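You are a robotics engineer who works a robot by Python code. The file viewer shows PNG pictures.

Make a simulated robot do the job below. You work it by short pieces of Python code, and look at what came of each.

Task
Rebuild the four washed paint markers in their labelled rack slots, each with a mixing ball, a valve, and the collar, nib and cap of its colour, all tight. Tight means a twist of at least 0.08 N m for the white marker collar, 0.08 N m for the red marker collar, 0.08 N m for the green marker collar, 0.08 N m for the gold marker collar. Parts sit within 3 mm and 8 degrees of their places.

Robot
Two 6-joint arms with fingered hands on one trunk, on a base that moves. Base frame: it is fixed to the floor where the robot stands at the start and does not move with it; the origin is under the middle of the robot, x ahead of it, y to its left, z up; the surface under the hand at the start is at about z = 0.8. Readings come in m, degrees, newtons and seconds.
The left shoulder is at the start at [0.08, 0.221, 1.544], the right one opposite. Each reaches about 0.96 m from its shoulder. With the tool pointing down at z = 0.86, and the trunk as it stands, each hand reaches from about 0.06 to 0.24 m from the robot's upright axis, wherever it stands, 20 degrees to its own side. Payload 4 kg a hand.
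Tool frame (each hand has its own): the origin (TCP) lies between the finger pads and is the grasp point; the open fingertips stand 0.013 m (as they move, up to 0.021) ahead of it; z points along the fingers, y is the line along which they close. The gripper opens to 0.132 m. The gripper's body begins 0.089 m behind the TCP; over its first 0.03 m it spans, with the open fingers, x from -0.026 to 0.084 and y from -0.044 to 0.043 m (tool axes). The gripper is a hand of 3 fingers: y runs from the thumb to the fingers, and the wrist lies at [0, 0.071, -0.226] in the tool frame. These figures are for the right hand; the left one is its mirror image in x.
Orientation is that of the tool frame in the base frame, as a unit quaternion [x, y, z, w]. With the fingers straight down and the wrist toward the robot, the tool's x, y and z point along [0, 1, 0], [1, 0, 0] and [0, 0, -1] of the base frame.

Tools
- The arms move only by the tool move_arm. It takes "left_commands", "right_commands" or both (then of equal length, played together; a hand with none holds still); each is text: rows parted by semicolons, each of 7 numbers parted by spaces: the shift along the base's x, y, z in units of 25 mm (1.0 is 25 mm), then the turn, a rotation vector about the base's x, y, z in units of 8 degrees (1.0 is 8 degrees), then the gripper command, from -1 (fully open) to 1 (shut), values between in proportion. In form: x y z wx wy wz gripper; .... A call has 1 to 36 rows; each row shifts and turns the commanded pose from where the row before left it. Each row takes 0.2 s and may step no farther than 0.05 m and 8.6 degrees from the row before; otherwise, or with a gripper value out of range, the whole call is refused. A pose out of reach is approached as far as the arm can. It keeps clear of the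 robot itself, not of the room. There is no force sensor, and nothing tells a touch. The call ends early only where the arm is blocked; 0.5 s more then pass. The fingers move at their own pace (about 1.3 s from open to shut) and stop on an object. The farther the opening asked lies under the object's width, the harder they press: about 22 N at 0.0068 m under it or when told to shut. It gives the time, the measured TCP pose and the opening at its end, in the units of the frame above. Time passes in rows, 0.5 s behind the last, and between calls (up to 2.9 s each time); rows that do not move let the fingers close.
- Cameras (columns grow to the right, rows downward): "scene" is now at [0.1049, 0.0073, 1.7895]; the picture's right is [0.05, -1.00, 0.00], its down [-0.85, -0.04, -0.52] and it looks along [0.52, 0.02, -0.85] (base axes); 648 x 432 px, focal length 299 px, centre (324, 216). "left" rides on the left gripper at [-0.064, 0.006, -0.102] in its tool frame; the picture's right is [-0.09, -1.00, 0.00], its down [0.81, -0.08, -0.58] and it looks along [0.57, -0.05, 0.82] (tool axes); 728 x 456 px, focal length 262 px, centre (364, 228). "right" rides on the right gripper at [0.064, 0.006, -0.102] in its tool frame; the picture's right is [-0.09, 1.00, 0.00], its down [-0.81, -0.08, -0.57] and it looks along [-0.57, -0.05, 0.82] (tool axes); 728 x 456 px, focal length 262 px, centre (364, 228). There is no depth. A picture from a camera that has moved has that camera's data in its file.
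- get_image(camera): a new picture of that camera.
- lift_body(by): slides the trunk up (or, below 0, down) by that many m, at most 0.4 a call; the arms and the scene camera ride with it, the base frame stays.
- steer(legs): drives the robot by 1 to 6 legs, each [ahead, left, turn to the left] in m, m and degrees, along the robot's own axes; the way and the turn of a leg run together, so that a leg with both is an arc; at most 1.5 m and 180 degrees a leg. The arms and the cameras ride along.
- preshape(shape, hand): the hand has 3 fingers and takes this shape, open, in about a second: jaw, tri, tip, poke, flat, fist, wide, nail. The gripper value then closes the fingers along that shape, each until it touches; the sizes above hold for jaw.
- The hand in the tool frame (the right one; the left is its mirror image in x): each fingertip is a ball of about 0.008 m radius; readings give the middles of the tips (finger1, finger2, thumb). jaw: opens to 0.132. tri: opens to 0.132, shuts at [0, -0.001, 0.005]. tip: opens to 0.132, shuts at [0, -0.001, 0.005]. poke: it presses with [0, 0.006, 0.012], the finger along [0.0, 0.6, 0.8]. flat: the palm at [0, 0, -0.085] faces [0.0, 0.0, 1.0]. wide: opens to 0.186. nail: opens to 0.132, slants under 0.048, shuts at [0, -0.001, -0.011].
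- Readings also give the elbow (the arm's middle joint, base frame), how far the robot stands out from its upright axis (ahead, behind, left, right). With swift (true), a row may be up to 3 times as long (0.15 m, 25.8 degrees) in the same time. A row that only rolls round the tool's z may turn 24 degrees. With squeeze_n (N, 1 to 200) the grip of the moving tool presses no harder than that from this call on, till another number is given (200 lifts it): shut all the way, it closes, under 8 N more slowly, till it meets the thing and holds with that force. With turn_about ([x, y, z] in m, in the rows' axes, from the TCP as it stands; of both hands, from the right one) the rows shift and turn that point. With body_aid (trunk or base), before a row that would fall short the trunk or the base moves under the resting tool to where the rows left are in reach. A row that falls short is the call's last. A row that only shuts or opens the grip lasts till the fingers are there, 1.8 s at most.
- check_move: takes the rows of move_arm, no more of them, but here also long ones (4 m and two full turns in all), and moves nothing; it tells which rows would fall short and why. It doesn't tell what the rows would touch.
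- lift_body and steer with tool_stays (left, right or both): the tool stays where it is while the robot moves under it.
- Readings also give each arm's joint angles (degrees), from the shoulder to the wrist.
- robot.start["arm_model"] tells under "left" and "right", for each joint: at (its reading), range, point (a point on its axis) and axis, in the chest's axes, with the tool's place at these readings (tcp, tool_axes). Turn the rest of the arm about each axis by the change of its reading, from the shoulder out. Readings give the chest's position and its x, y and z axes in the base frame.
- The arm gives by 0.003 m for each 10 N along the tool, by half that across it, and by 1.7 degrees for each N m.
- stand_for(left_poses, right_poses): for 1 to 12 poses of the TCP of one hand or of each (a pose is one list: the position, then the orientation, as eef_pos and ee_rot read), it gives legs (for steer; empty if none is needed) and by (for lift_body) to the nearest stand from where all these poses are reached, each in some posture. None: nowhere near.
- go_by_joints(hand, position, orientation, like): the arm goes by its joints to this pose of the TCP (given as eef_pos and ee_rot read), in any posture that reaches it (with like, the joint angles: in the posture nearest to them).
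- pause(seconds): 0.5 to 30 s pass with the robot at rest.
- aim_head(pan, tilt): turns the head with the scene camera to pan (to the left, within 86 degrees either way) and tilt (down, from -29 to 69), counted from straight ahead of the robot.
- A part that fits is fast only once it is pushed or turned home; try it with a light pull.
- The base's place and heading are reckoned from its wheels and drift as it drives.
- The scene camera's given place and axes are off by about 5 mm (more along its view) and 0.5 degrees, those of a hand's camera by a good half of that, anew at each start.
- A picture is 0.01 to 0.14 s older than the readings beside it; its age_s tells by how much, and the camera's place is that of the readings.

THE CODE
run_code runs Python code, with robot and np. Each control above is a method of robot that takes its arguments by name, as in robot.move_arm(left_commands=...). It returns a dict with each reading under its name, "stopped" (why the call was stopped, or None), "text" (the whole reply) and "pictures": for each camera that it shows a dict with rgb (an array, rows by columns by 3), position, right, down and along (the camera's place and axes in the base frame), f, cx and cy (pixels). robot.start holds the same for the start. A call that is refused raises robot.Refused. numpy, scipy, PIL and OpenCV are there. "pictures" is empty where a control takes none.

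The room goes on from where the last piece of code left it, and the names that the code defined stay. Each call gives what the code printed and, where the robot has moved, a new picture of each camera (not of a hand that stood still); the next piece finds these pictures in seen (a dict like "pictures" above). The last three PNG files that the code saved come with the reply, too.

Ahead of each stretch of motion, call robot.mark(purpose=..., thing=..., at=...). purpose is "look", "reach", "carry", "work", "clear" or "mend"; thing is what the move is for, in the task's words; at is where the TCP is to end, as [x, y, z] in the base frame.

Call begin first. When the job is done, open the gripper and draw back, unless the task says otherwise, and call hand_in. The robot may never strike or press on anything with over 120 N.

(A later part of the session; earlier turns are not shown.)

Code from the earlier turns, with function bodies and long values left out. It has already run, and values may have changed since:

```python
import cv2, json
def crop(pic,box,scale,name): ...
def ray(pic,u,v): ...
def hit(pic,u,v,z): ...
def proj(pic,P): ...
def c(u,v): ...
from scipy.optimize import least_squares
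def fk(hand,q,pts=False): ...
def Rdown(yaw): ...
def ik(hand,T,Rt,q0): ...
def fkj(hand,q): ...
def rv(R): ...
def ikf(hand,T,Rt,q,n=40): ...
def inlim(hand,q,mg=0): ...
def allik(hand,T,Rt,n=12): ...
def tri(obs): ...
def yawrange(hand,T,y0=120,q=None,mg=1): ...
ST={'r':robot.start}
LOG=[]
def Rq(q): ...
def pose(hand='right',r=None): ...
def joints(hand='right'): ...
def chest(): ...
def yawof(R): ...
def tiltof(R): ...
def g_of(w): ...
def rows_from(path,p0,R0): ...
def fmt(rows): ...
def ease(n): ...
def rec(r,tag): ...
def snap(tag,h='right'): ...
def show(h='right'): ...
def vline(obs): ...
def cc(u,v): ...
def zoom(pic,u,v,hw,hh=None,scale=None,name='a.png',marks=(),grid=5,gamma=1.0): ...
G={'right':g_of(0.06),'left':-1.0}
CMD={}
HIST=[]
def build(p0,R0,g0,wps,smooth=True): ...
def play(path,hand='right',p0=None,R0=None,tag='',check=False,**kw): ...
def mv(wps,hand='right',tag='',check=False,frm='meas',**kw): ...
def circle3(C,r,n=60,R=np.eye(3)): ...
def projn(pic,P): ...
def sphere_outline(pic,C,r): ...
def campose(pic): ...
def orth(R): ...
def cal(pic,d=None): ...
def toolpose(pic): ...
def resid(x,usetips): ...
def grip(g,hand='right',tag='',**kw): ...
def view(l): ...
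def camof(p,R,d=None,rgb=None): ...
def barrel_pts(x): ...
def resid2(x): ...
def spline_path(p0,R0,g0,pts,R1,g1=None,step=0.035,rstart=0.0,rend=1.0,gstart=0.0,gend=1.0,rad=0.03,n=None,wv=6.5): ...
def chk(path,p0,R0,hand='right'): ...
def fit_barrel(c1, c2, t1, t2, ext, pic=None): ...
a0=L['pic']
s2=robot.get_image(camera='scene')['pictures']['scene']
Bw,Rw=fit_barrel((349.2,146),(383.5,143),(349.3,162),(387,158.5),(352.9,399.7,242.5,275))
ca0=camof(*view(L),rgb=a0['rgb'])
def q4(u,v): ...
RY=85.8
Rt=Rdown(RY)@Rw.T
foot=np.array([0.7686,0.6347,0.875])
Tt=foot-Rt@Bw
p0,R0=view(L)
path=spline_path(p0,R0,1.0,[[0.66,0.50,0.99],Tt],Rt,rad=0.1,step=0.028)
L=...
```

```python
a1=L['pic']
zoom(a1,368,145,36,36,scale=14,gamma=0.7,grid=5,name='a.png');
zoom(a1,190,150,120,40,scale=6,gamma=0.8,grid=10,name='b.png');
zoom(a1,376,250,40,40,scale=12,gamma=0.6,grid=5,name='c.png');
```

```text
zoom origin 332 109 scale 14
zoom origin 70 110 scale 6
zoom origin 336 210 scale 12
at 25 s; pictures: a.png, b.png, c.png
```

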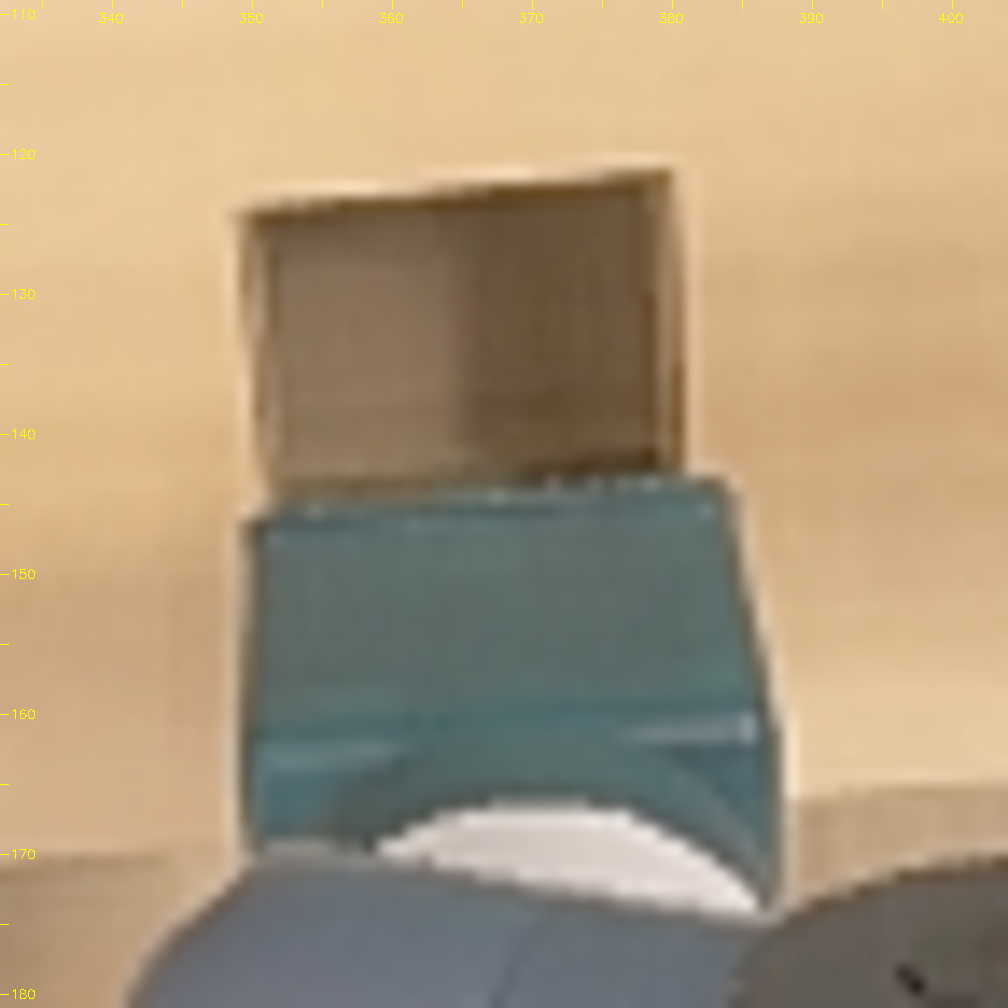

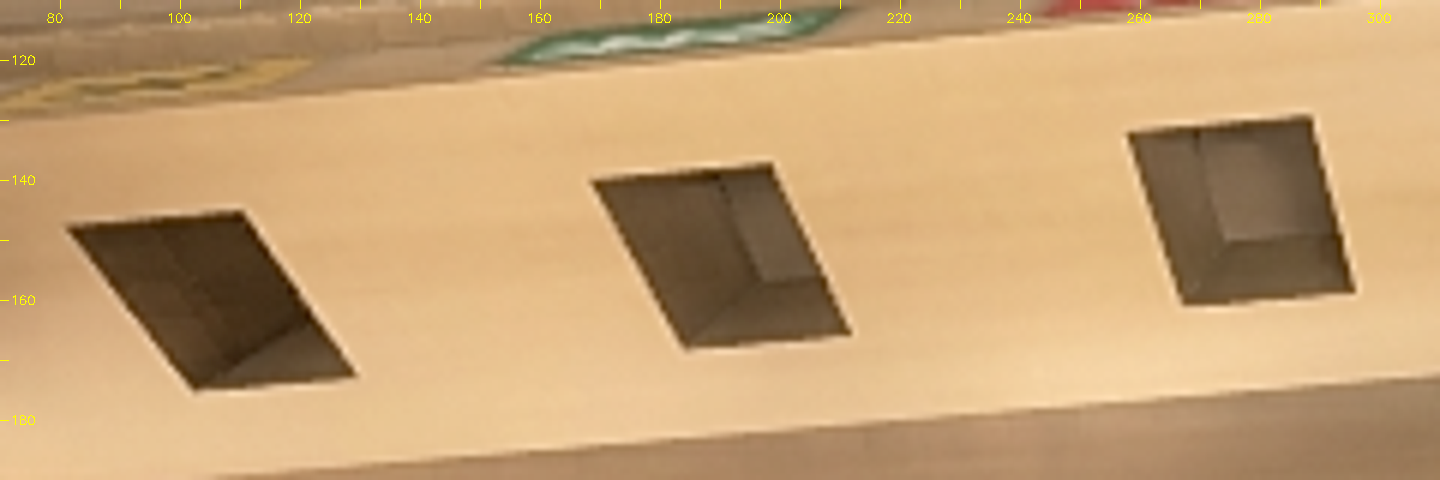

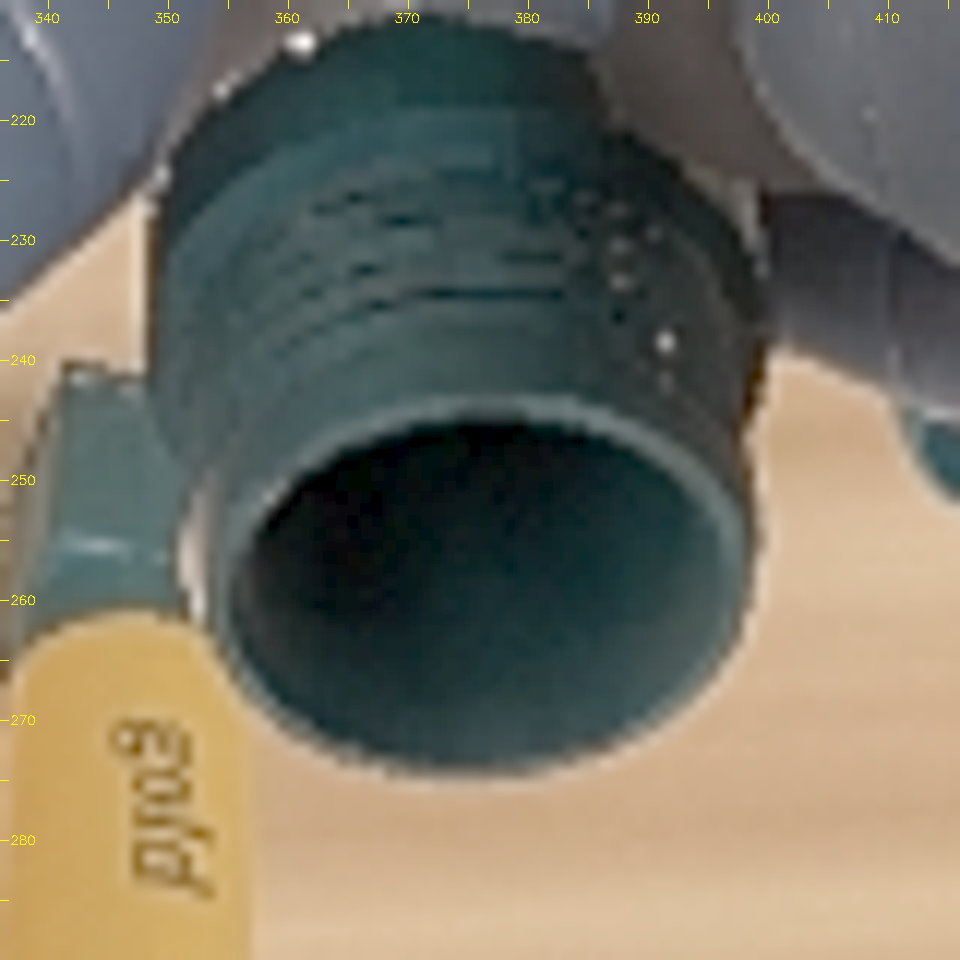

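```python
SL={'W':0,'R':1,'G':2,'Y':3,'B':4}
def rack_pt(x,k,sn,se,dz=0):
    cx,cy,z,yaw,pitch,side=x; e=np.array([np.cos(yaw),np.sin(yaw),0]);n=np.array([np.sin(yaw),-np.cos(yaw),0])
    return np.array([cx,cy,z+dz])-e*pitch*SL[k]+(n*sn+e*se)*side/2
ROB=[]  # view, slot, sn, se, u, v
def addslot(vn,k,pts):
    for (sn,se),uv in zip([(-1,-1),(-1,1),(1,1),(1,-1)],pts):
        if uv is not None: ROB.append((vn,k,sn,se,*uv))
addslot('s0','W',[q4(*uv) for uv in[(333,842),(405,841),(370,898),(298,900)]])
addslot('s0','R',[q4(*uv) for uv in[(122,845),(193,844),(164,901),(93,903)]])
addslot('s1','W',[(348.8,124.1),(380,121),None,None])
addslot('s1','R',[(257.8,132.0),(288.8,129.3),(296.2,158.8),(267.2,161)])
addslot('s1','G',[(168.3,140),(198.8,137),(212.2,165.8),(184,168.3)])
addslot('s1','Y',[(81,147.8),(110.7,145.1),(129.5,172.8),(102.3,175.2)])
RACK=np.array([0.7686,0.6347,0.835,np.radians(85.8),0.07,0.0238])
VC={}
def lv(tag): return [l for l in LOG if l['tag']==tag][-1]
def pert(p,R,e): return p+e[:3],cv2.Rodrigues(np.array(e[3:6],float))[0]@R
def fit_rack():
    global RACK
    vs=sorted({o[0] for o in ROB}); V0={n:view(lv(n)) for n in vs}
    def f(x):
        res=[];C={}
        for i,n in enumerate(vs):
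            e=x[6+6*i:12+6*i];res+=list(e[:3]/0.0004)+list(e[3:]/np.radians(0.12));C[n]=camof(*pert(*V0[n],e))
        for vn,k,sn,se,u,v in ROB: res+=list((proj(C[vn],rack_pt(x[:6],k,sn,se))-[u,v])/0.4)
        return np.array(res)
    so=least_squares(f,np.r_[RACK,np.zeros(6*len(vs))],x_scale=0.001); RACK=so.x[:6]
    for i,n in enumerate(vs): VC[n]=pert(*V0[n],so.x[6+6*i:12+6*i])
    print('rack',RACK.round(4),np.degrees(RACK[3]).round(2),'cost',so.cost.round(1),'n',len(so.fun),'sd',np.sqrt(np.diag(np.linalg.inv(so.jac.T@so.jac)))[:6].round(4)); print((so.x[6:]*1000).round(1))
fit_rack()
Bw,Rw=fit_barrel((349.2,146),(384,143),(349.3,163),(387.5,159.3),(353.2,399.4,242.8,275))
p,R=VC['s1']; print('foot now',p+R@Bw,'axis',R@Rw[:,2],'yaw',yawof(R@Rw))
c1=camof(p,R); 
for dz in(-0.02,-0.025,-0.03): print(dz,proj(c1,rack_pt(RACK,'R',1,-1,dz)),'obs',70+1225/6,110+242/6)
```

```text
rack [0.7692 0.6346 0.8348 1.4958 0.0699 0.0237] 85.7 cost 5.7 n 56 sd [0.0006 0.0004 0.0009 0.0022 0.0003 0.0001]
[ 0.1 -0.   0.  -0.1  0.1 -1.3 -0.1  0.  -0.   0.5  0.3  0.7]
foot [-2.5 -0.2 68.1] rot [1.  3.8 0.4] top [ -8.5   1.3 -23.7] rn 0.0091 cost 2.6 sd [0.3 0.2 0.9] [0.2 0.4 0.7]
foot now [0.7706045  0.63474184 0.87356355] axis [-0.00639041  0.0025898  -0.99997623] yaw 86.05275220585006
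-0.02 [273.31762154 151.51240687] obs 274.16666666666663 150.33333333333334
-0.025 [274.68723454 149.30857539] obs 274.16666666666663 150.33333333333334
-0.03 [276.01191122 147.17705054] obs 274.16666666666663 150.33333333333334
at 25 s; pictures: none, as the robot has not moved
```

```python
p,R=VC['s1']
Rt=Rdown(np.degrees(RACK[3]))@Rw.T; Tt=np.array([RACK[0],RACK[1],RACK[2]+0.004])-Rt@Bw
path=build(p,R,1.0,[dict(p=Tt,R=Rt,v=0.012)])
play(path,p0=p,R0=R,tag='s2'); L=snap('s2'); a2=L['pic']
zoom(a2,368,155,36,36,scale=14,gamma=0.7,grid=5,name='a.png');
zoom(a2,170,175,130,45,scale=5,gamma=0.8,grid=10,name='b.png');
```

```text
s2 rows 3 err mm [-1.9 -0.4  0.1] deg [-0.04 -0.1  -0.27]
t 26.3 stop None p [0.7603 0.6337 0.9067] yaw 85.9 tilt 3.98 w 0.0123 q [ -25.3   18.7   66.3  -35.7 -101.1  -61.1] chest [0.2245, 0.7102, 1.5446]
zoom origin 332 119 scale 14
zoom origin 40 130 scale 5
at 26 s; pictures: scene, right, a.png, b.png
```

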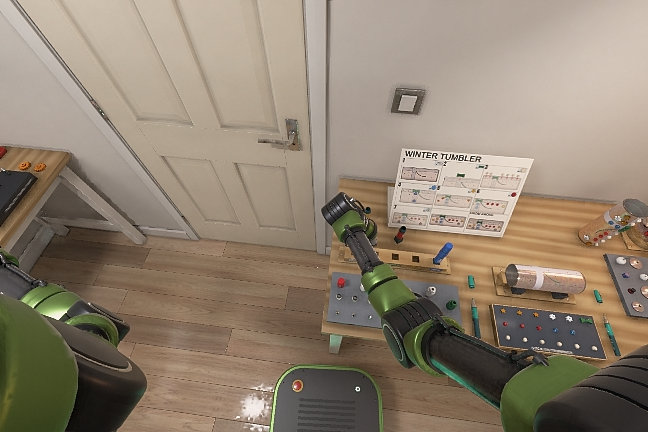

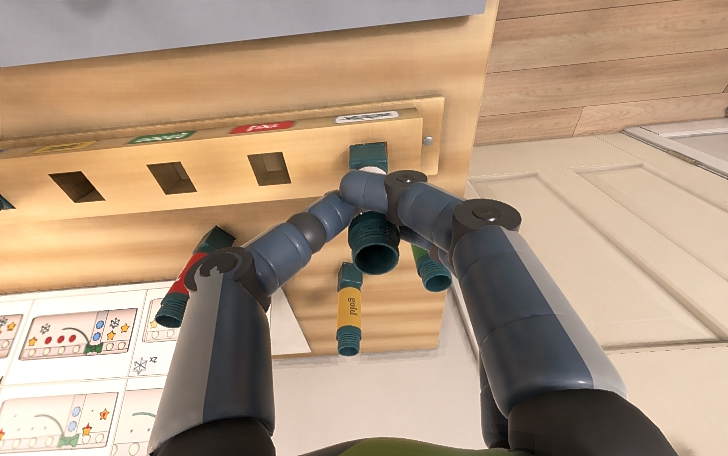

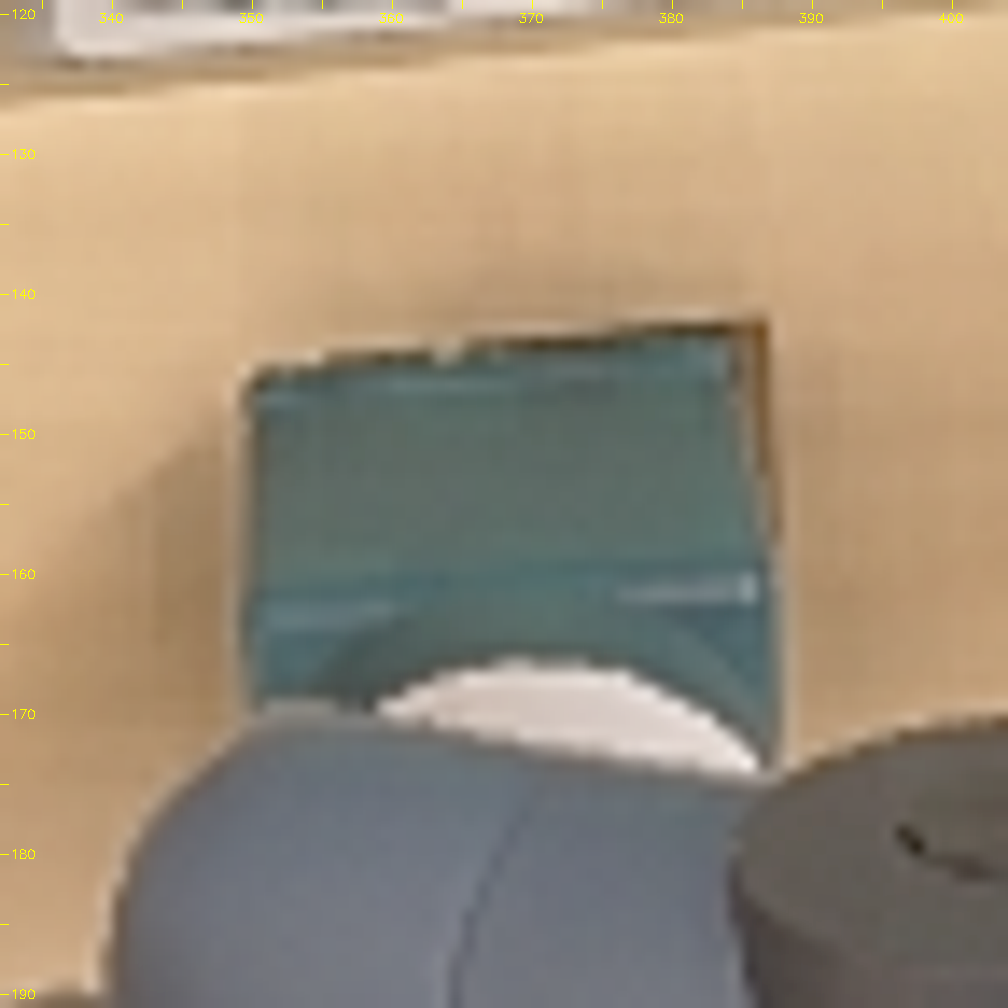

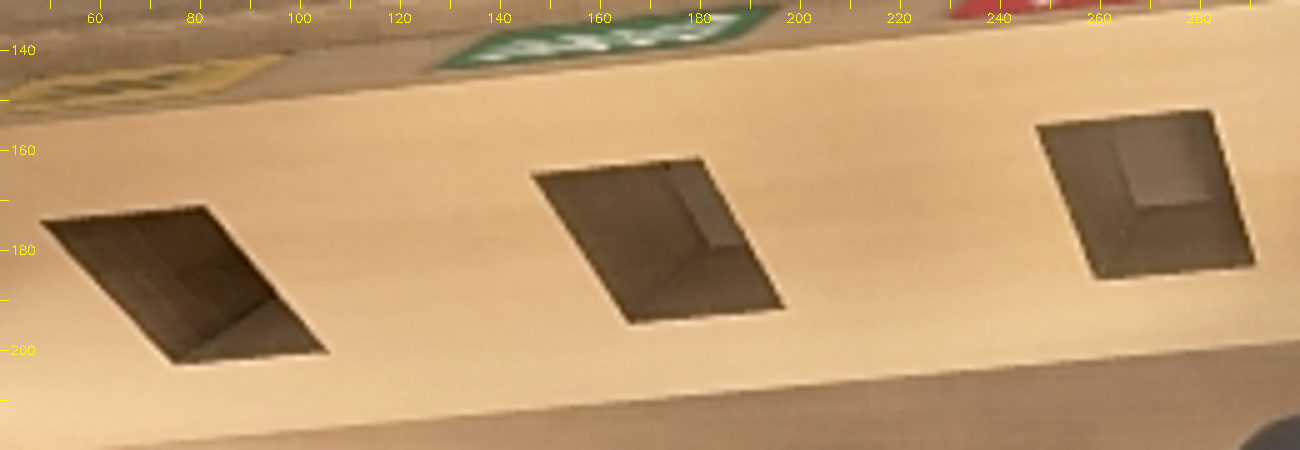

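```python
def zz(u0,v0,sc): return lambda u,v:(u0+u/sc,v0+v/sc)
z_=zz(40,130,5)
addslot('s2','W',[None,(387,141.6),None,None])
addslot('s2','R',[z_(1034,126),z_(1213,109),z_(1257,265),z_(1096,280)])
addslot('s2','G',[z_(530,175),z_(703,157),z_(788,309),z_(629,324)])
addslot('s2','Y',[z_(39,221),z_(207,205),z_(331,353),z_(174,365)])
fit_rack()
p,R=VC['s2']; print('tcp',p,'reading',L['p'],'pic',toolpose(a2)[0],'cmd',CMD['right'][0]); print('foot now',p+R@Bw,'axis',R@Rw[:,2],'yaw',yawof(R@Rw))
print('moved',VC['s2'][0]-VC['s1'][0],'commanded',HIST[-1]['pc']-HIST[-1]['p0'])
```

```text
rack [0.7691 0.6348 0.8347 1.4958 0.07   0.0239] 85.7 cost 10.0 n 88 sd [0.0004 0.0003 0.0008 0.0016 0.0003 0.0001]
[ 0.  -0.   0.  -0.   0.3 -1.  -0.2  0.2 -0.   0.8  0.5  0.8  0.1 -0.2  0.   0.8 -0.4 -0. ]
tcp [0.75989988 0.63287355 0.90678297] reading [0.7603 0.6337 0.9067] pic [0.75922801 0.63250346 0.90685706] cmd [0.762178   0.63409609 0.90664706]
foot now [0.76710209 0.63343615 0.83897191] axis [ 0.00299342  0.00173965 -0.99999401] yaw 85.48883810414941
moved [-0.00404641 -0.00139061 -0.0346528 ] commanded [-0.00186565  0.00004352 -0.03479143]
at 26 s; pictures: none, as the robot has not moved
```

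```python
def edge_pts(img,P,Nn,half=2.5,pol=0,chan=None,minc=6):
    """subpixel edge search along normals. P,Nn: Nx2 in continuous px coords. returns offsets, strength"""
    im=img.astype(np.float32); s=np.arange(-half-1,half+1.01,0.25)
    X=(P[:,0,None]+Nn[:,0,None]*s-0.5).astype(np.float32);Y=(P[:,1,None]+Nn[:,1,None]*s-0.5).astype(np.float32)
    pr=cv2.remap(im,X,Y,cv2.INTER_CUBIC,borderMode=cv2.BORDER_REPLICATE)
    g=(pr[:,4:]-pr[:,:-4]); ss=s[2:-2]
    if pol==0: m=np.linalg.norm(g,axis=2)/np.sqrt(3)
    else: m=pol*(g@np.array(chan if chan is not None else [.3,.5,.2]))
    k=m.argmax(1);off=np.zeros(len(P));st=m[np.arange(len(P)),k]
    for i,j in enumerate(k):
        if j==0 or j==len(ss)-1: st[i]=0;continue
        lo,hi=max(0,j-3),min(len(ss),j+4);w=np.clip(m[i,lo:hi]-0.5*st[i],0,None);off[i]=(w@ss[lo:hi])/max(w.sum(),1e-6)
    st[(P[:,0]<3)|(P[:,0]>725)|(P[:,1]<3)|(P[:,1]>453)]=0
    return off,st
def projv(c,P):
    d=np.asarray(P)-c['position'];z=d@c['along'];return np.c_[c['cx']+c['f']*(d@c['right'])/z,c['cy']+c['f']*(d@c['down'])/z]
def slot_edges(k,n=6):
    cs=[(-1,-1),(-1,1),(1,1),(1,-1)];A=[];Tn=[]
    for i in range(4):
        a=rack_pt(RACK,k,*cs[i]);b=rack_pt(RACK,k,*cs[(i+1)%4]);t=(b-a)/np.linalg.norm(b-a)
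        for s_ in np.linspace(0.15,0.85,n): A.append(a+(b-a)*s_);Tn.append(t)
    return np.array(A),np.array(Tn)
def localize(l,A,Tn,pol=0,half=3.0,sp=0.0006,sr=0.12,minc=12,p0=None,verbose=True,iters=3):
    """refine the tool pose of view l from 3D edge samples A with tangents Tn"""
    p,R=view(l) if p0 is None else p0;e=np.zeros(6);img=l['pic']['rgb']
    for it in range(iters):
        c=camof(*pert(p,R,e));U=projv(c,A);T2=projv(c,A+Tn*1e-4)-U;T2/=np.linalg.norm(T2,axis=1)[:,None];N=np.c_[T2[:,1],-T2[:,0]]
        off,st=edge_pts(img,U,N,half=half if it==0 else 1.75,pol=pol);ok=st>minc;Q=U+N*off[:,None]
        def f(e):
            r=((projv(camof(*pert(p,R,e)),A)-Q)*N).sum(1)[ok]/0.35/2
            return np.r_[e[:3]/sp,e[3:]/np.radians(sr),r]
        so=least_squares(f,e,x_scale=0.001,loss='soft_l1');e=so.x
    if verbose: print(l['tag'],'loc n',ok.sum(),'of',len(ok),'rms px',(np.sqrt(np.mean(so.fun[6:]**2))*0.7).round(2),'corr mm',(e[:3]*1000).round(1),np.degrees(e[3:]).round(2))
    VC[l['tag']]=pert(p,R,e);return VC[l['tag']]
def loc_slots(l,ks,**kw):
    E=[slot_edges(k) for k in ks];return localize(l,np.vstack([e[0] for e in E]),np.vstack([e[1] for e in E]),**kw)
def rel(dp,hand='right',R=None,n=2,tag='',g=None,**kw):
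    p,R0=pose(hand);w=dict(p=p+np.array(dp),n=n)
    if R is not None: w['R']=R@R0
    if g is not None: w['g']=g
    return play(build(p,R0,G[hand],[w]),hand,p,R0,tag,**kw)
p,R=loc_slots(L,'RGY');print(p+R@Bw)
d=np.array([RACK[0],RACK[1],RACK[2]+0.002])-(p+R@Bw);print(d)
rel(d,n=1,tag='s3');L=snap('s3');p,R=loc_slots(L,'RGY');print('foot-slot mm',((p+R@Bw-RACK[:3])*1000).round(1),yawof(R@Rw))
zoom(L['pic'],368,155,36,36,scale=14,gamma=0.7,grid=5,name='a.png');
```

```text
s2 loc n 72 of 72 rms px 0.12 corr mm [ 0.2 -0.2 -0.1] [ 0.04 -0.   -0.01]
[0.76715625 0.63347929 0.83885428]
[ 0.00195564  0.00132574 -0.00217829]
s3 rows 1 err mm [0.4 0.6 0.2] deg [-0.   -0.    0.11]
t 26.8 stop None p [0.7627 0.6356 0.9047] yaw 86.0 tilt 3.98 w 0.0123 q [ -25.4   19.3   65.1  -35.6 -100.6  -60.7] chest [0.2246, 0.7103, 1.5446]
s3 loc n 72 of 72 rms px 0.12 corr mm [-0.3 -0.5  0. ] [-0.01  0.01 -0.03]
foot-slot mm [0.4 0.6 2. ] 85.48298961187457
zoom origin 332 119 scale 14
at 27 s; pictures: scene, a.png
```

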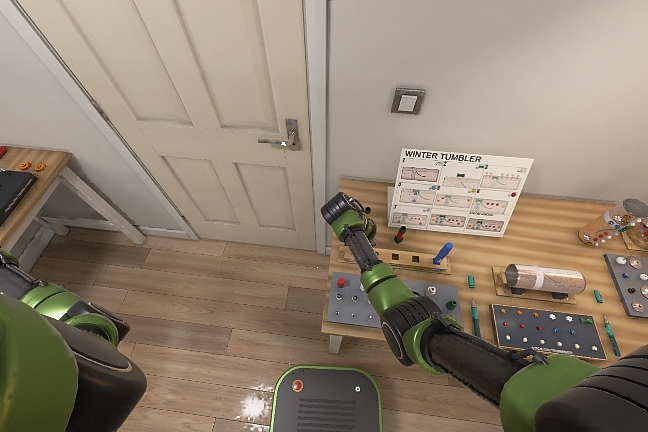

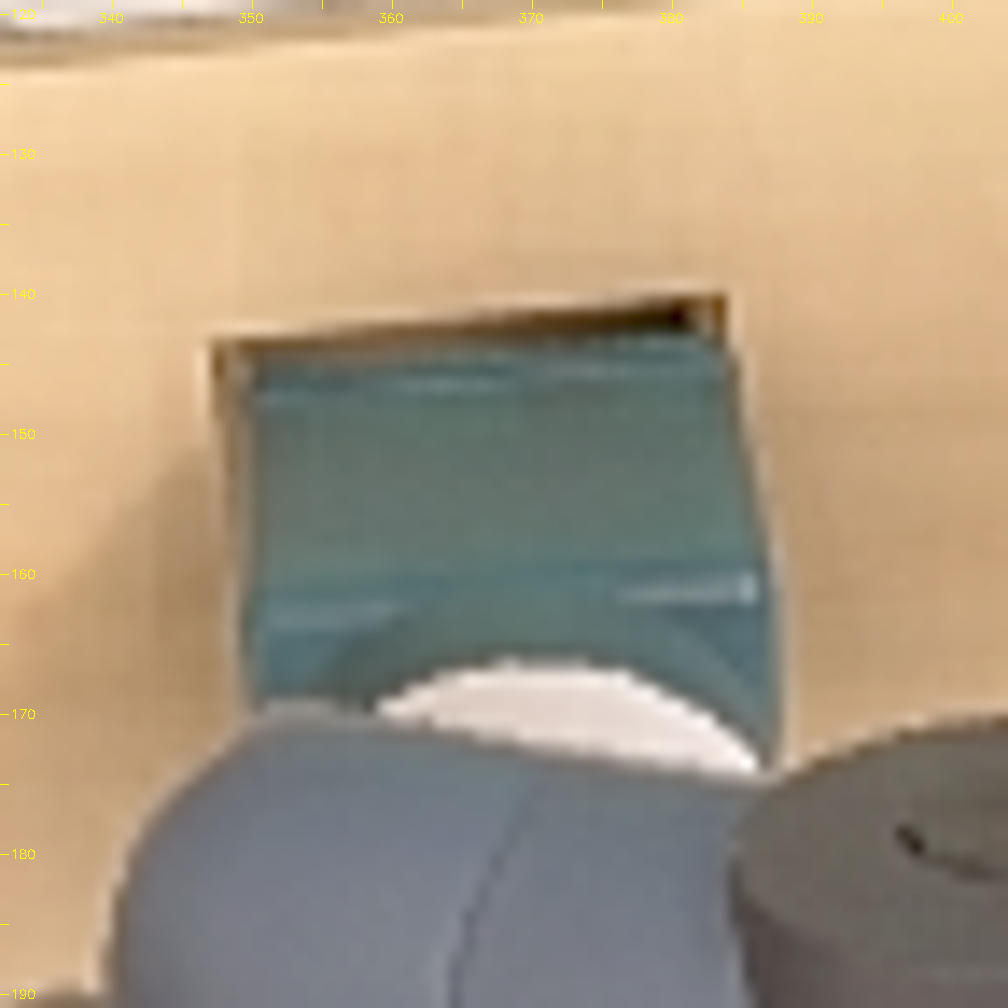

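```python
print('reading-true',((L['p']-p)*1000).round(1))
rel([-0.0003,-0.0004,-0.007],n=3,tag='s4');L=snap('s4');p,R=loc_slots(L,'RGY');print('foot-slot mm',((p+R@Bw-RACK[:3])*1000).round(1),yawof(R@Rw),'reading-true',((L['p']-p)*1000).round(1))
zoom(L['pic'],372,208,72,72,scale=7,gamma=0.7,grid=5,name='a.png');
```

```text
reading-true [0.4 0.7 0.2]
s4 rows 3 err mm [-0.  -0.5  4.9] deg [ 0.22 -0.35 -0.11]
t 27.7 stop None p [0.7624 0.6347 0.9026] yaw 85.9 tilt 4.36 w 0.0129 q [-25.4  19.6  64.1 -35.6 -99.9 -60.2] chest [0.2222, 0.7097, 1.5451]
s4 loc n 72 of 72 rms px 0.12 corr mm [ 0.1  0.1 -0.2] [ 0.04  0.   -0.02]
foot-slot mm [1.3 1.3 0. ] 85.50854428026368 reading-true [-0.5 -0.8  0.1]
zoom origin 300 136 scale 7
at 28 s; pictures: scene, a.png
```

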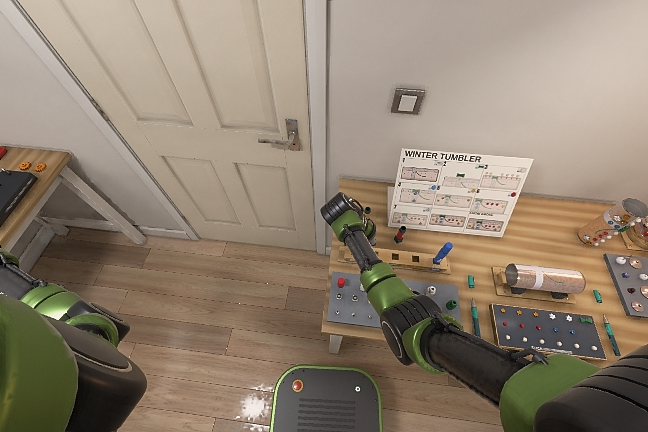

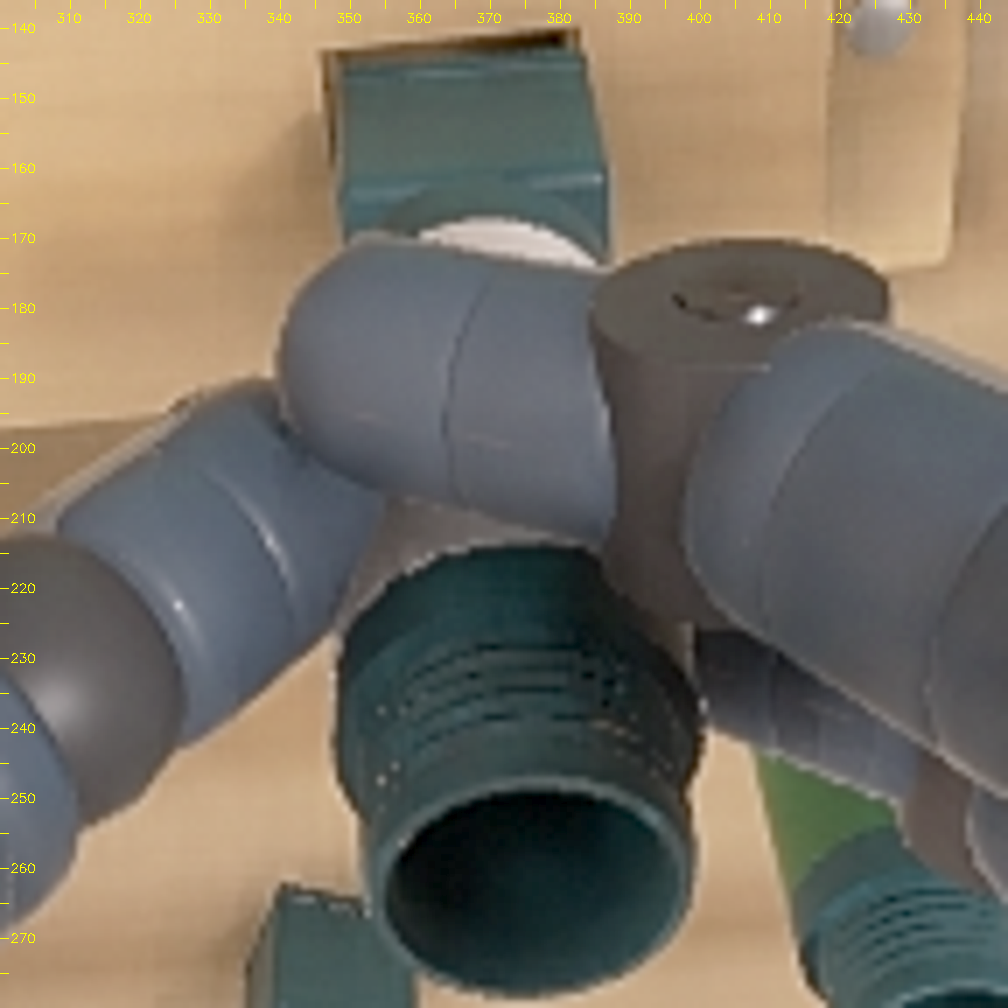

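```python
Bw,Rw=fit_barrel((349.0,145.7),(383.3,143),(349,163.7),(387,160.7),(352.3,399,246.8,278.7))
p,R=VC['s4'];print('foot-slot mm',((p+R@Bw-RACK[:3])*1000).round(1),R@Rw[:,2],yawof(R@Rw))
Rt=Rdown(np.degrees(RACK[3]))@Rw.T; Tt=np.array([RACK[0],RACK[1],RACK[2]+0.002])-Rt@Bw
robot.mark(purpose='mend',thing='white marker barrel',at=Tt.round(3).tolist())
mv([dict(p=Tt,R=Rt,n=2)],tag='s5');L=snap('s5');p,R=loc_slots(L,'RGY');print('foot-slot mm',((p+R@Bw-RACK[:3])*1000).round(1),yawof(R@Rw),'reading-true',((L['p']-p)*1000).round(1),'true-target',((p-Tt)*1000).round(1))
zoom(L['pic'],372,208,72,72,scale=7,gamma=0.7,grid=5,name='a.png');
```

```text
foot [-2.2 -0.6 67.7] rot [1.1 5.  1.3] top [-10.3   1.  -24. ] rn 0.0093 cost 3.7 sd [0.3 0.2 0.9] [0.2 0.4 0.7]
foot-slot mm [1.  0.8 0.5] [-0.01435521  0.0032067  -0.99989182] 84.69044243344507
s5 rows 2 err mm [ 0.6 -0.1 -1.8] deg [-0.3   0.02  0.26]
t 28.4 stop None p [0.7616 0.6346 0.9021] yaw 87.3 tilt 5.07 w 0.0132 q [-25.8  18.8  65.3 -36.5 -99.5 -60.6] chest [0.2224, 0.7113, 1.5442]
s5 loc n 72 of 72 rms px 0.13 corr mm [0.  1.  0.1] [-0.01  0.01 -0.05]
foot-slot mm [0.9 0.  0.2] 85.78743033395043 reading-true [-0.3 -0.5 -0.1] true-target [ 0.9  0.4 -1.8]
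zoom origin 300 136 scale 7
at 28 s; pictures: scene, a.png
```

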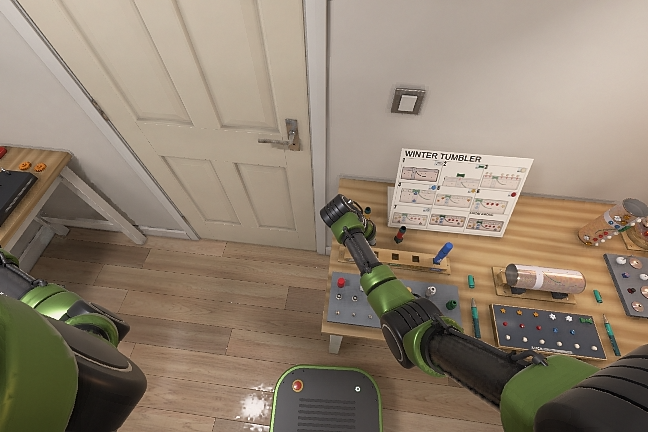

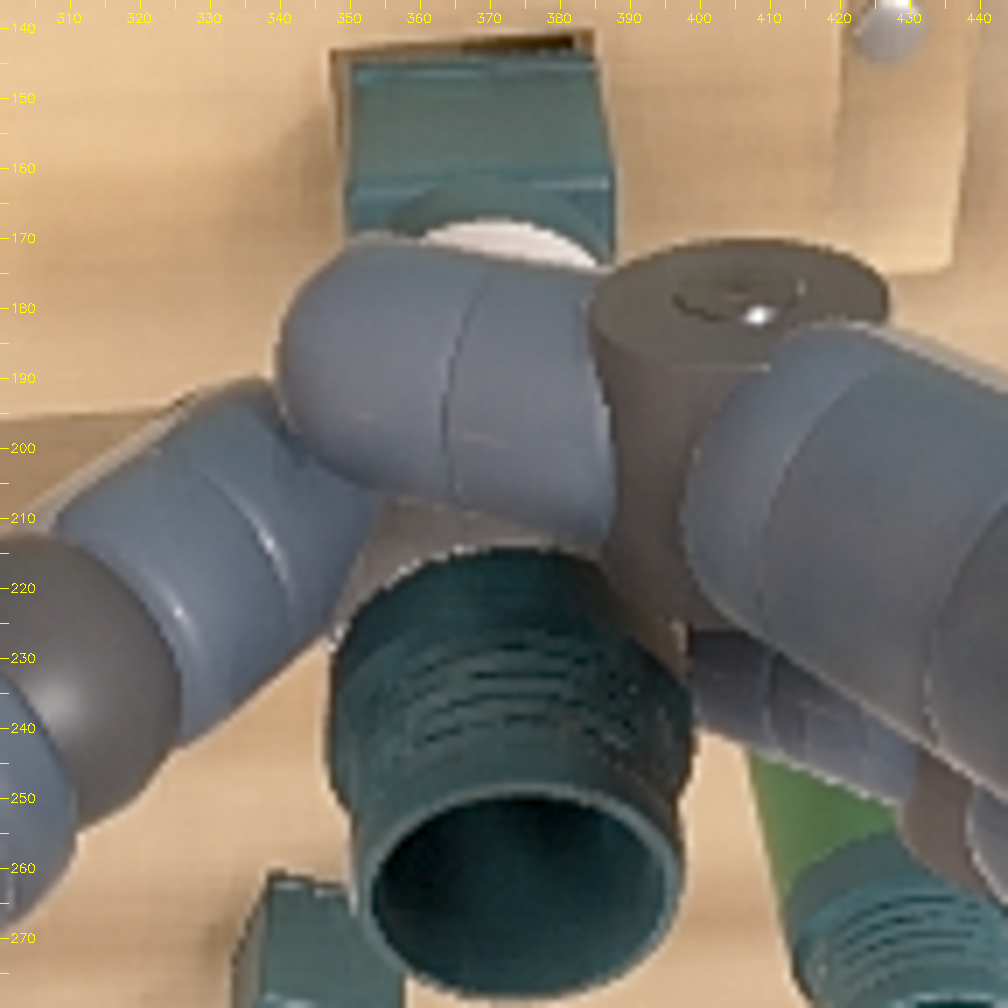

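```python
i0=[i for i,h in enumerate(HIST) if h['tag']=='s1'][0]
pc,Rc=HIST[i0]['p0'].copy(),HIST[i0]['R0'].copy()
ERR=[]
for h in HIST[i0:]:
    pc=pc+h['pc']-h['p0'];Rc=h['Rc']@h['R0'].T@Rc
    t=VC[h['tag']];print(h['tag'],'true-cmd mm',((t[0]-pc)*1000).round(1),np.degrees(rv(t[1]@Rc.T)).round(2))
CMD['right']=(pc,orth(Rc))
def run(path,hand='right',tag='',**kw):
    p0,R0=CMD[hand]; rows=rows_from(path,p0,R0); assert len(rows)<=36,len(rows)
    r=robot.move_arm(**{hand+'_commands':fmt(rows)},**kw); ST['r']=r; G[hand]=path[-1][2]; CMD[hand]=(np.array(path[-1][0]),path[-1][1])
    p,R=pose(hand);HIST.append(dict(tag=tag,p0=p0,R0=R0,pc=path[-1][0],Rc=path[-1][1],p=p,R=R,q=joints(hand)))
    print(f"{tag}: rows {len(rows)} stop {r['stopped']} p {p} yaw {yawof(R):.1f} tilt {tiltof(R):.1f} read-cmd {((p-path[-1][0])*1000).round(1)} {np.degrees(rv(R@path[-1][1].T)).round(1)} w {r[hand+'_gripper_width']} q {joints(hand)} chest {r['chest position']}")
    return r
def go(wps,hand='right',tag='',**kw): return run(build(*CMD[hand],G[hand],wps),hand,tag,**kw)
def rel(dp,hand='right',dR=None,n=2,tag='',g=None,**kw):
    p,R0=CMD[hand];w=dict(p=p+np.array(dp),n=n)
    if dR is not None: w['R']=dR@R0
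    if g is not None: w['g']=g
    return go([w],hand,tag,**kw)
def footrep(ks='RGY',k='W'):
    p,R=loc_slots(L,ks);S=rack_pt(RACK,k,0,0);e=p+R@Bw-S
    print('foot-slot mm',(e*1000).round(1),'axis',(R@Rw[:,2]).round(3),'yaw %.1f'%yawof(R@Rw),'true-cmd',((p-CMD['right'][0])*1000).round(1));return e
rel([0,0,0.0055],tag='s6');L=snap('s6');footrep()
zoom(L['pic'],372,208,72,72,scale=7,gamma=0.7,grid=5,name='a.png');
```

```text
s1 true-cmd mm [ 1.6  0.1 -0.8] [0.03 0.19 0.1 ]
s2 true-cmd mm [-0.5 -1.3 -0.8] [ 0.11  0.02 -0.13]
s3 true-cmd mm [-0.1 -0.7 -0.8] [ 0.07  0.04 -0.13]
s4 true-cmd mm [0.8 0.3 4.2] [ 0.14 -0.27 -0.1 ]
s5 true-cmd mm [ 1.2 -0.1  2.6] [-0.11 -0.25 -0.09]
s6: rows 2 stop None p [0.7618 0.6343 0.9041] yaw 87.3 tilt 4.8 read-cmd [ 1.2 -0.9 -1. ] [-0.1 -0.   0.1] w 0.0127 q [ -25.9   18.6   66.1  -36.5 -100.   -61. ] chest [0.2236, 0.7103, 1.5436]
s6 loc n 72 of 72 rms px 0.13 corr mm [-0.2  0.6  0. ] [ 0.01  0.01 -0.11]
foot-slot mm [-0.2  0.   2.3] axis [-0.004 -0.007 -1.   ] yaw 85.9 true-cmd [ 0.4  0.  -0.8]
zoom origin 300 136 scale 7
at 29 s; pictures: scene, a.png
```

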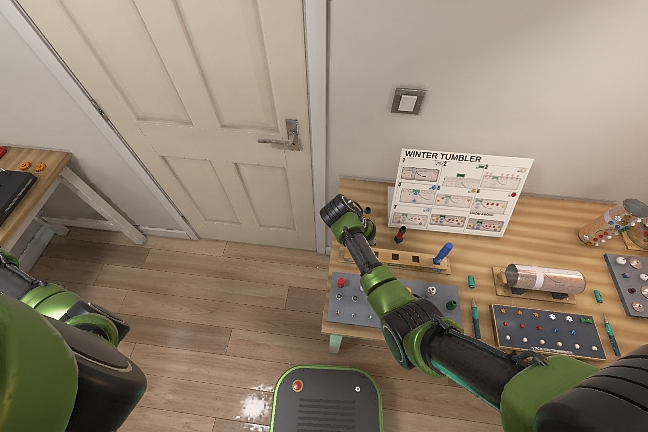

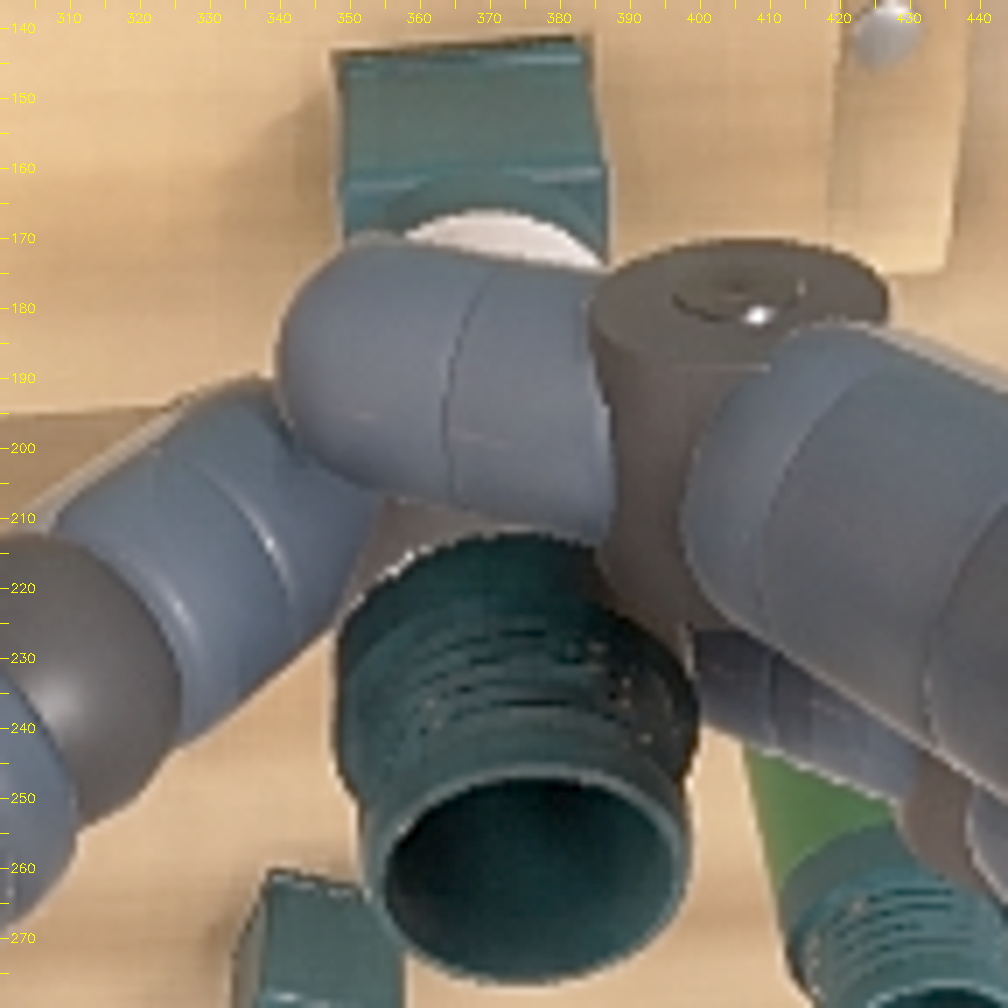

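```python
p,R=VC['s6'];c_=camof(p,R)
sq=np.array([rack_pt(RACK,'W',*s_) for s_ in[(-1,1),(-1,-1),(1,-1)]]);
zoom(L['pic'],367,152,24,16,scale=26,gamma=0.7,grid=5,name='a.png');
print(projv(c_,sq))
Bw,Rw=fit_barrel((348.7,144.4),(383.2,141.8),(348.8,163),(387,159.5),(352.1,398.7,244.8,276.5));e=footrep()
```

```text
zoom origin 343 136 scale 26
[[384.58212091 140.71738074]
 [347.75852124 143.39724091]
 [351.35539208 176.19577066]]
foot [-1.8 -0.6 68.8] rot [1.  5.2 1. ] top [-10.3   0.9 -22.9] rn 0.0093 cost 6.7 sd [0.3 0.2 0.9] [0.2 0.4 0.7]
s6 loc n 72 of 72 rms px 0.13 corr mm [-0.2  0.6  0. ] [ 0.01  0.01 -0.11]
foot-slot mm [-0.4  0.1  1.1] axis [-0.008 -0.006 -1.   ] yaw 86.2 true-cmd [ 0.4  0.  -0.8]
at 29 s; pictures: a.png
```

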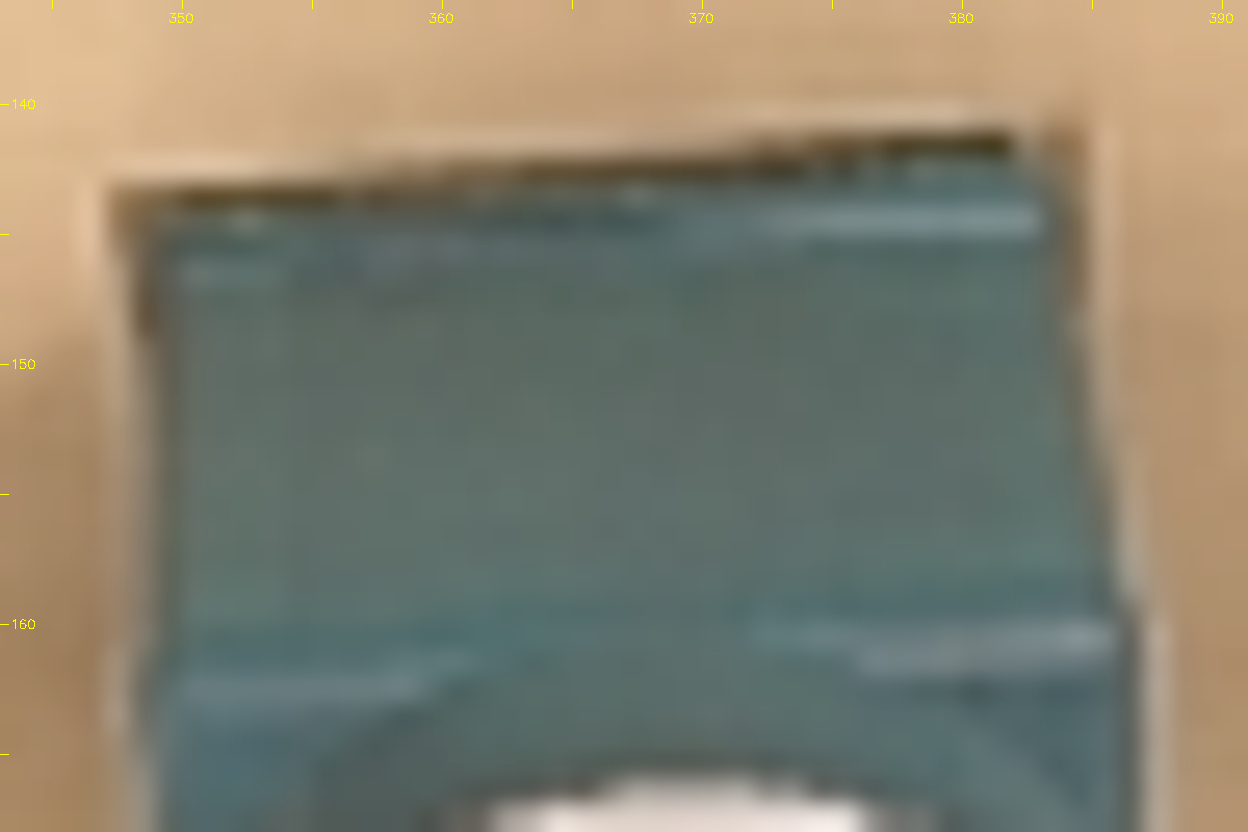

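```python
robot.mark(purpose='carry',thing='white marker barrel',at=[0.762,0.635,0.88])
rel([0.0004,0.0,-0.0045],n=3,tag='s7');L=snap('s7');footrep()
zoom(L['pic'],367,152,24,16,scale=26,gamma=0.7,grid=5,name='a.png');
```

```text
s7: rows 3 stop None p [0.7612 0.6345 0.9001] yaw 87.0 tilt 4.7 read-cmd [ 0.2 -0.7 -0.5] [-0.1  0.1 -0.1] w 0.0127 q [-25.9  18.7  65.3 -36.4 -99.5 -60.6] chest [0.2236, 0.7103, 1.5436]
s7 loc n 72 of 72 rms px 0.13 corr mm [ 0.2 -0.1  0.3] [-0.04 -0.    0.01]
foot-slot mm [-0.6 -0.2 -2.2] axis [-0.01  -0.006 -1.   ] yaw 86.1 true-cmd [ 0.  -0.3  0.3]
zoom origin 343 136 scale 26
at 30 s; pictures: scene, right, a.png
```

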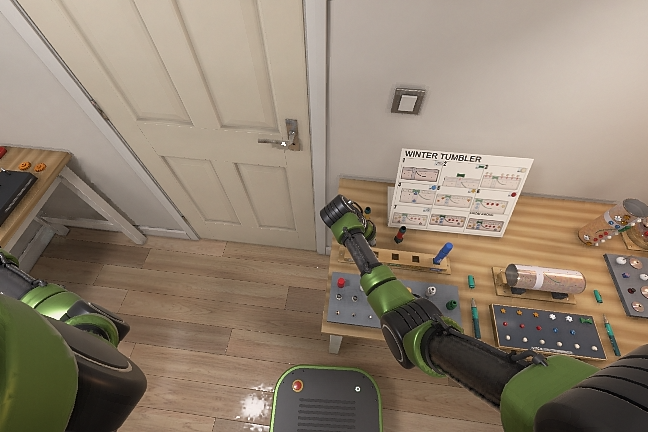

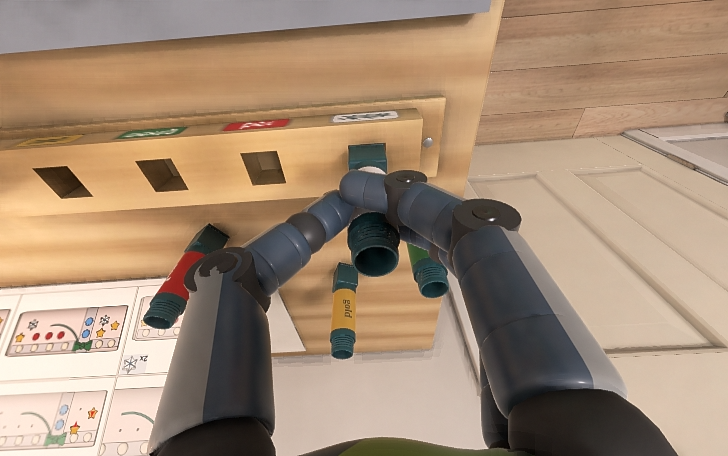

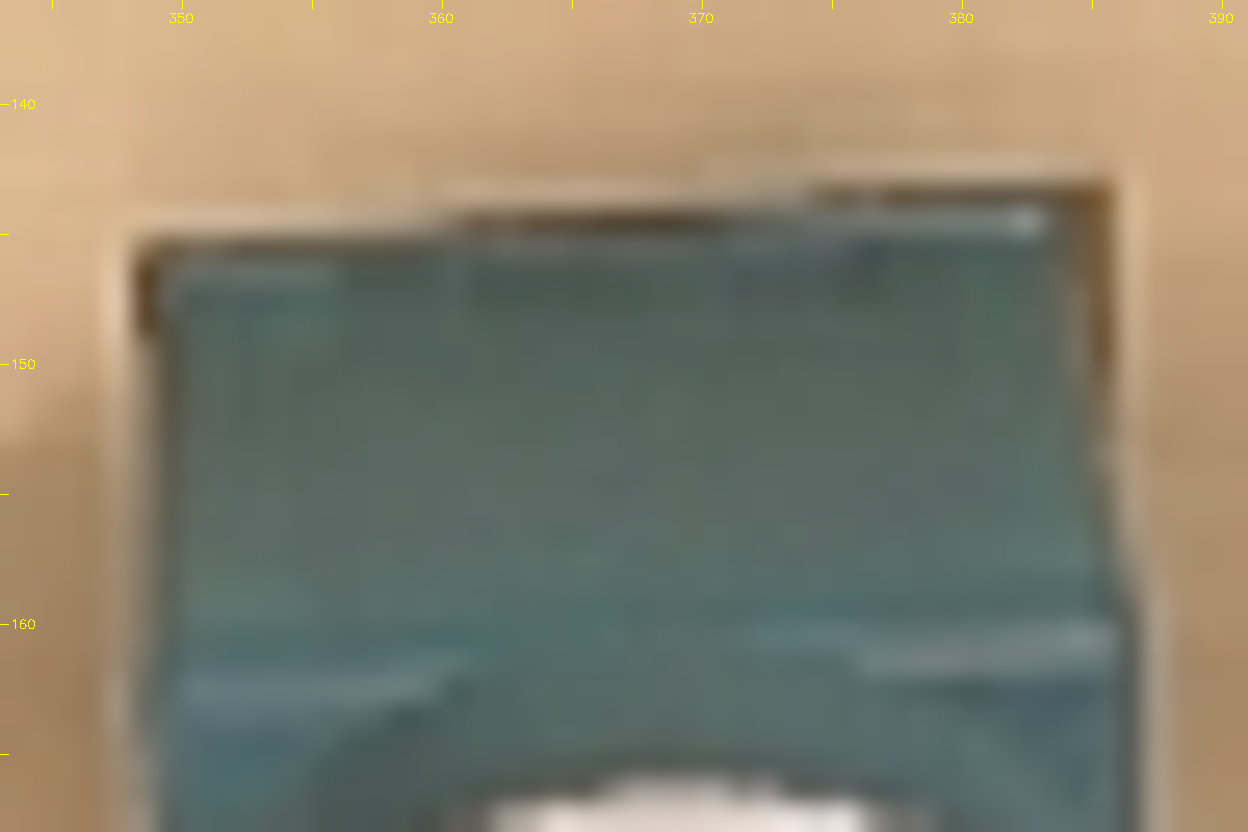

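```python
rel([0.0002,0.0001,-0.0218],n=5,tag='s8');L=snap('s8');footrep()
zoom(L['pic'],372,208,72,72,scale=7,gamma=0.7,grid=5,name='a.png');
```

```text
s8: rows 5 stop None p [0.7606 0.6344 0.8785] yaw 87.0 tilt 4.7 read-cmd [-0.6 -0.9 -0.3] [-0.1  0.1 -0.1] w 0.0127 q [-25.8  19.8  59.9 -36.1 -96.  -58.1] chest [0.2236, 0.7103, 1.5436]
s8 loc n 72 of 72 rms px 0.12 corr mm [1.2 0.3 0. ] [-0.01 -0.01  0.08]
foot-slot mm [ -0.1  -0.6 -23.9] axis [-0.01  -0.007 -1.   ] yaw 86.1 true-cmd [ 0.3 -0.7  0.4]
zoom origin 300 136 scale 7
at 32 s; pictures: scene, right, a.png
```

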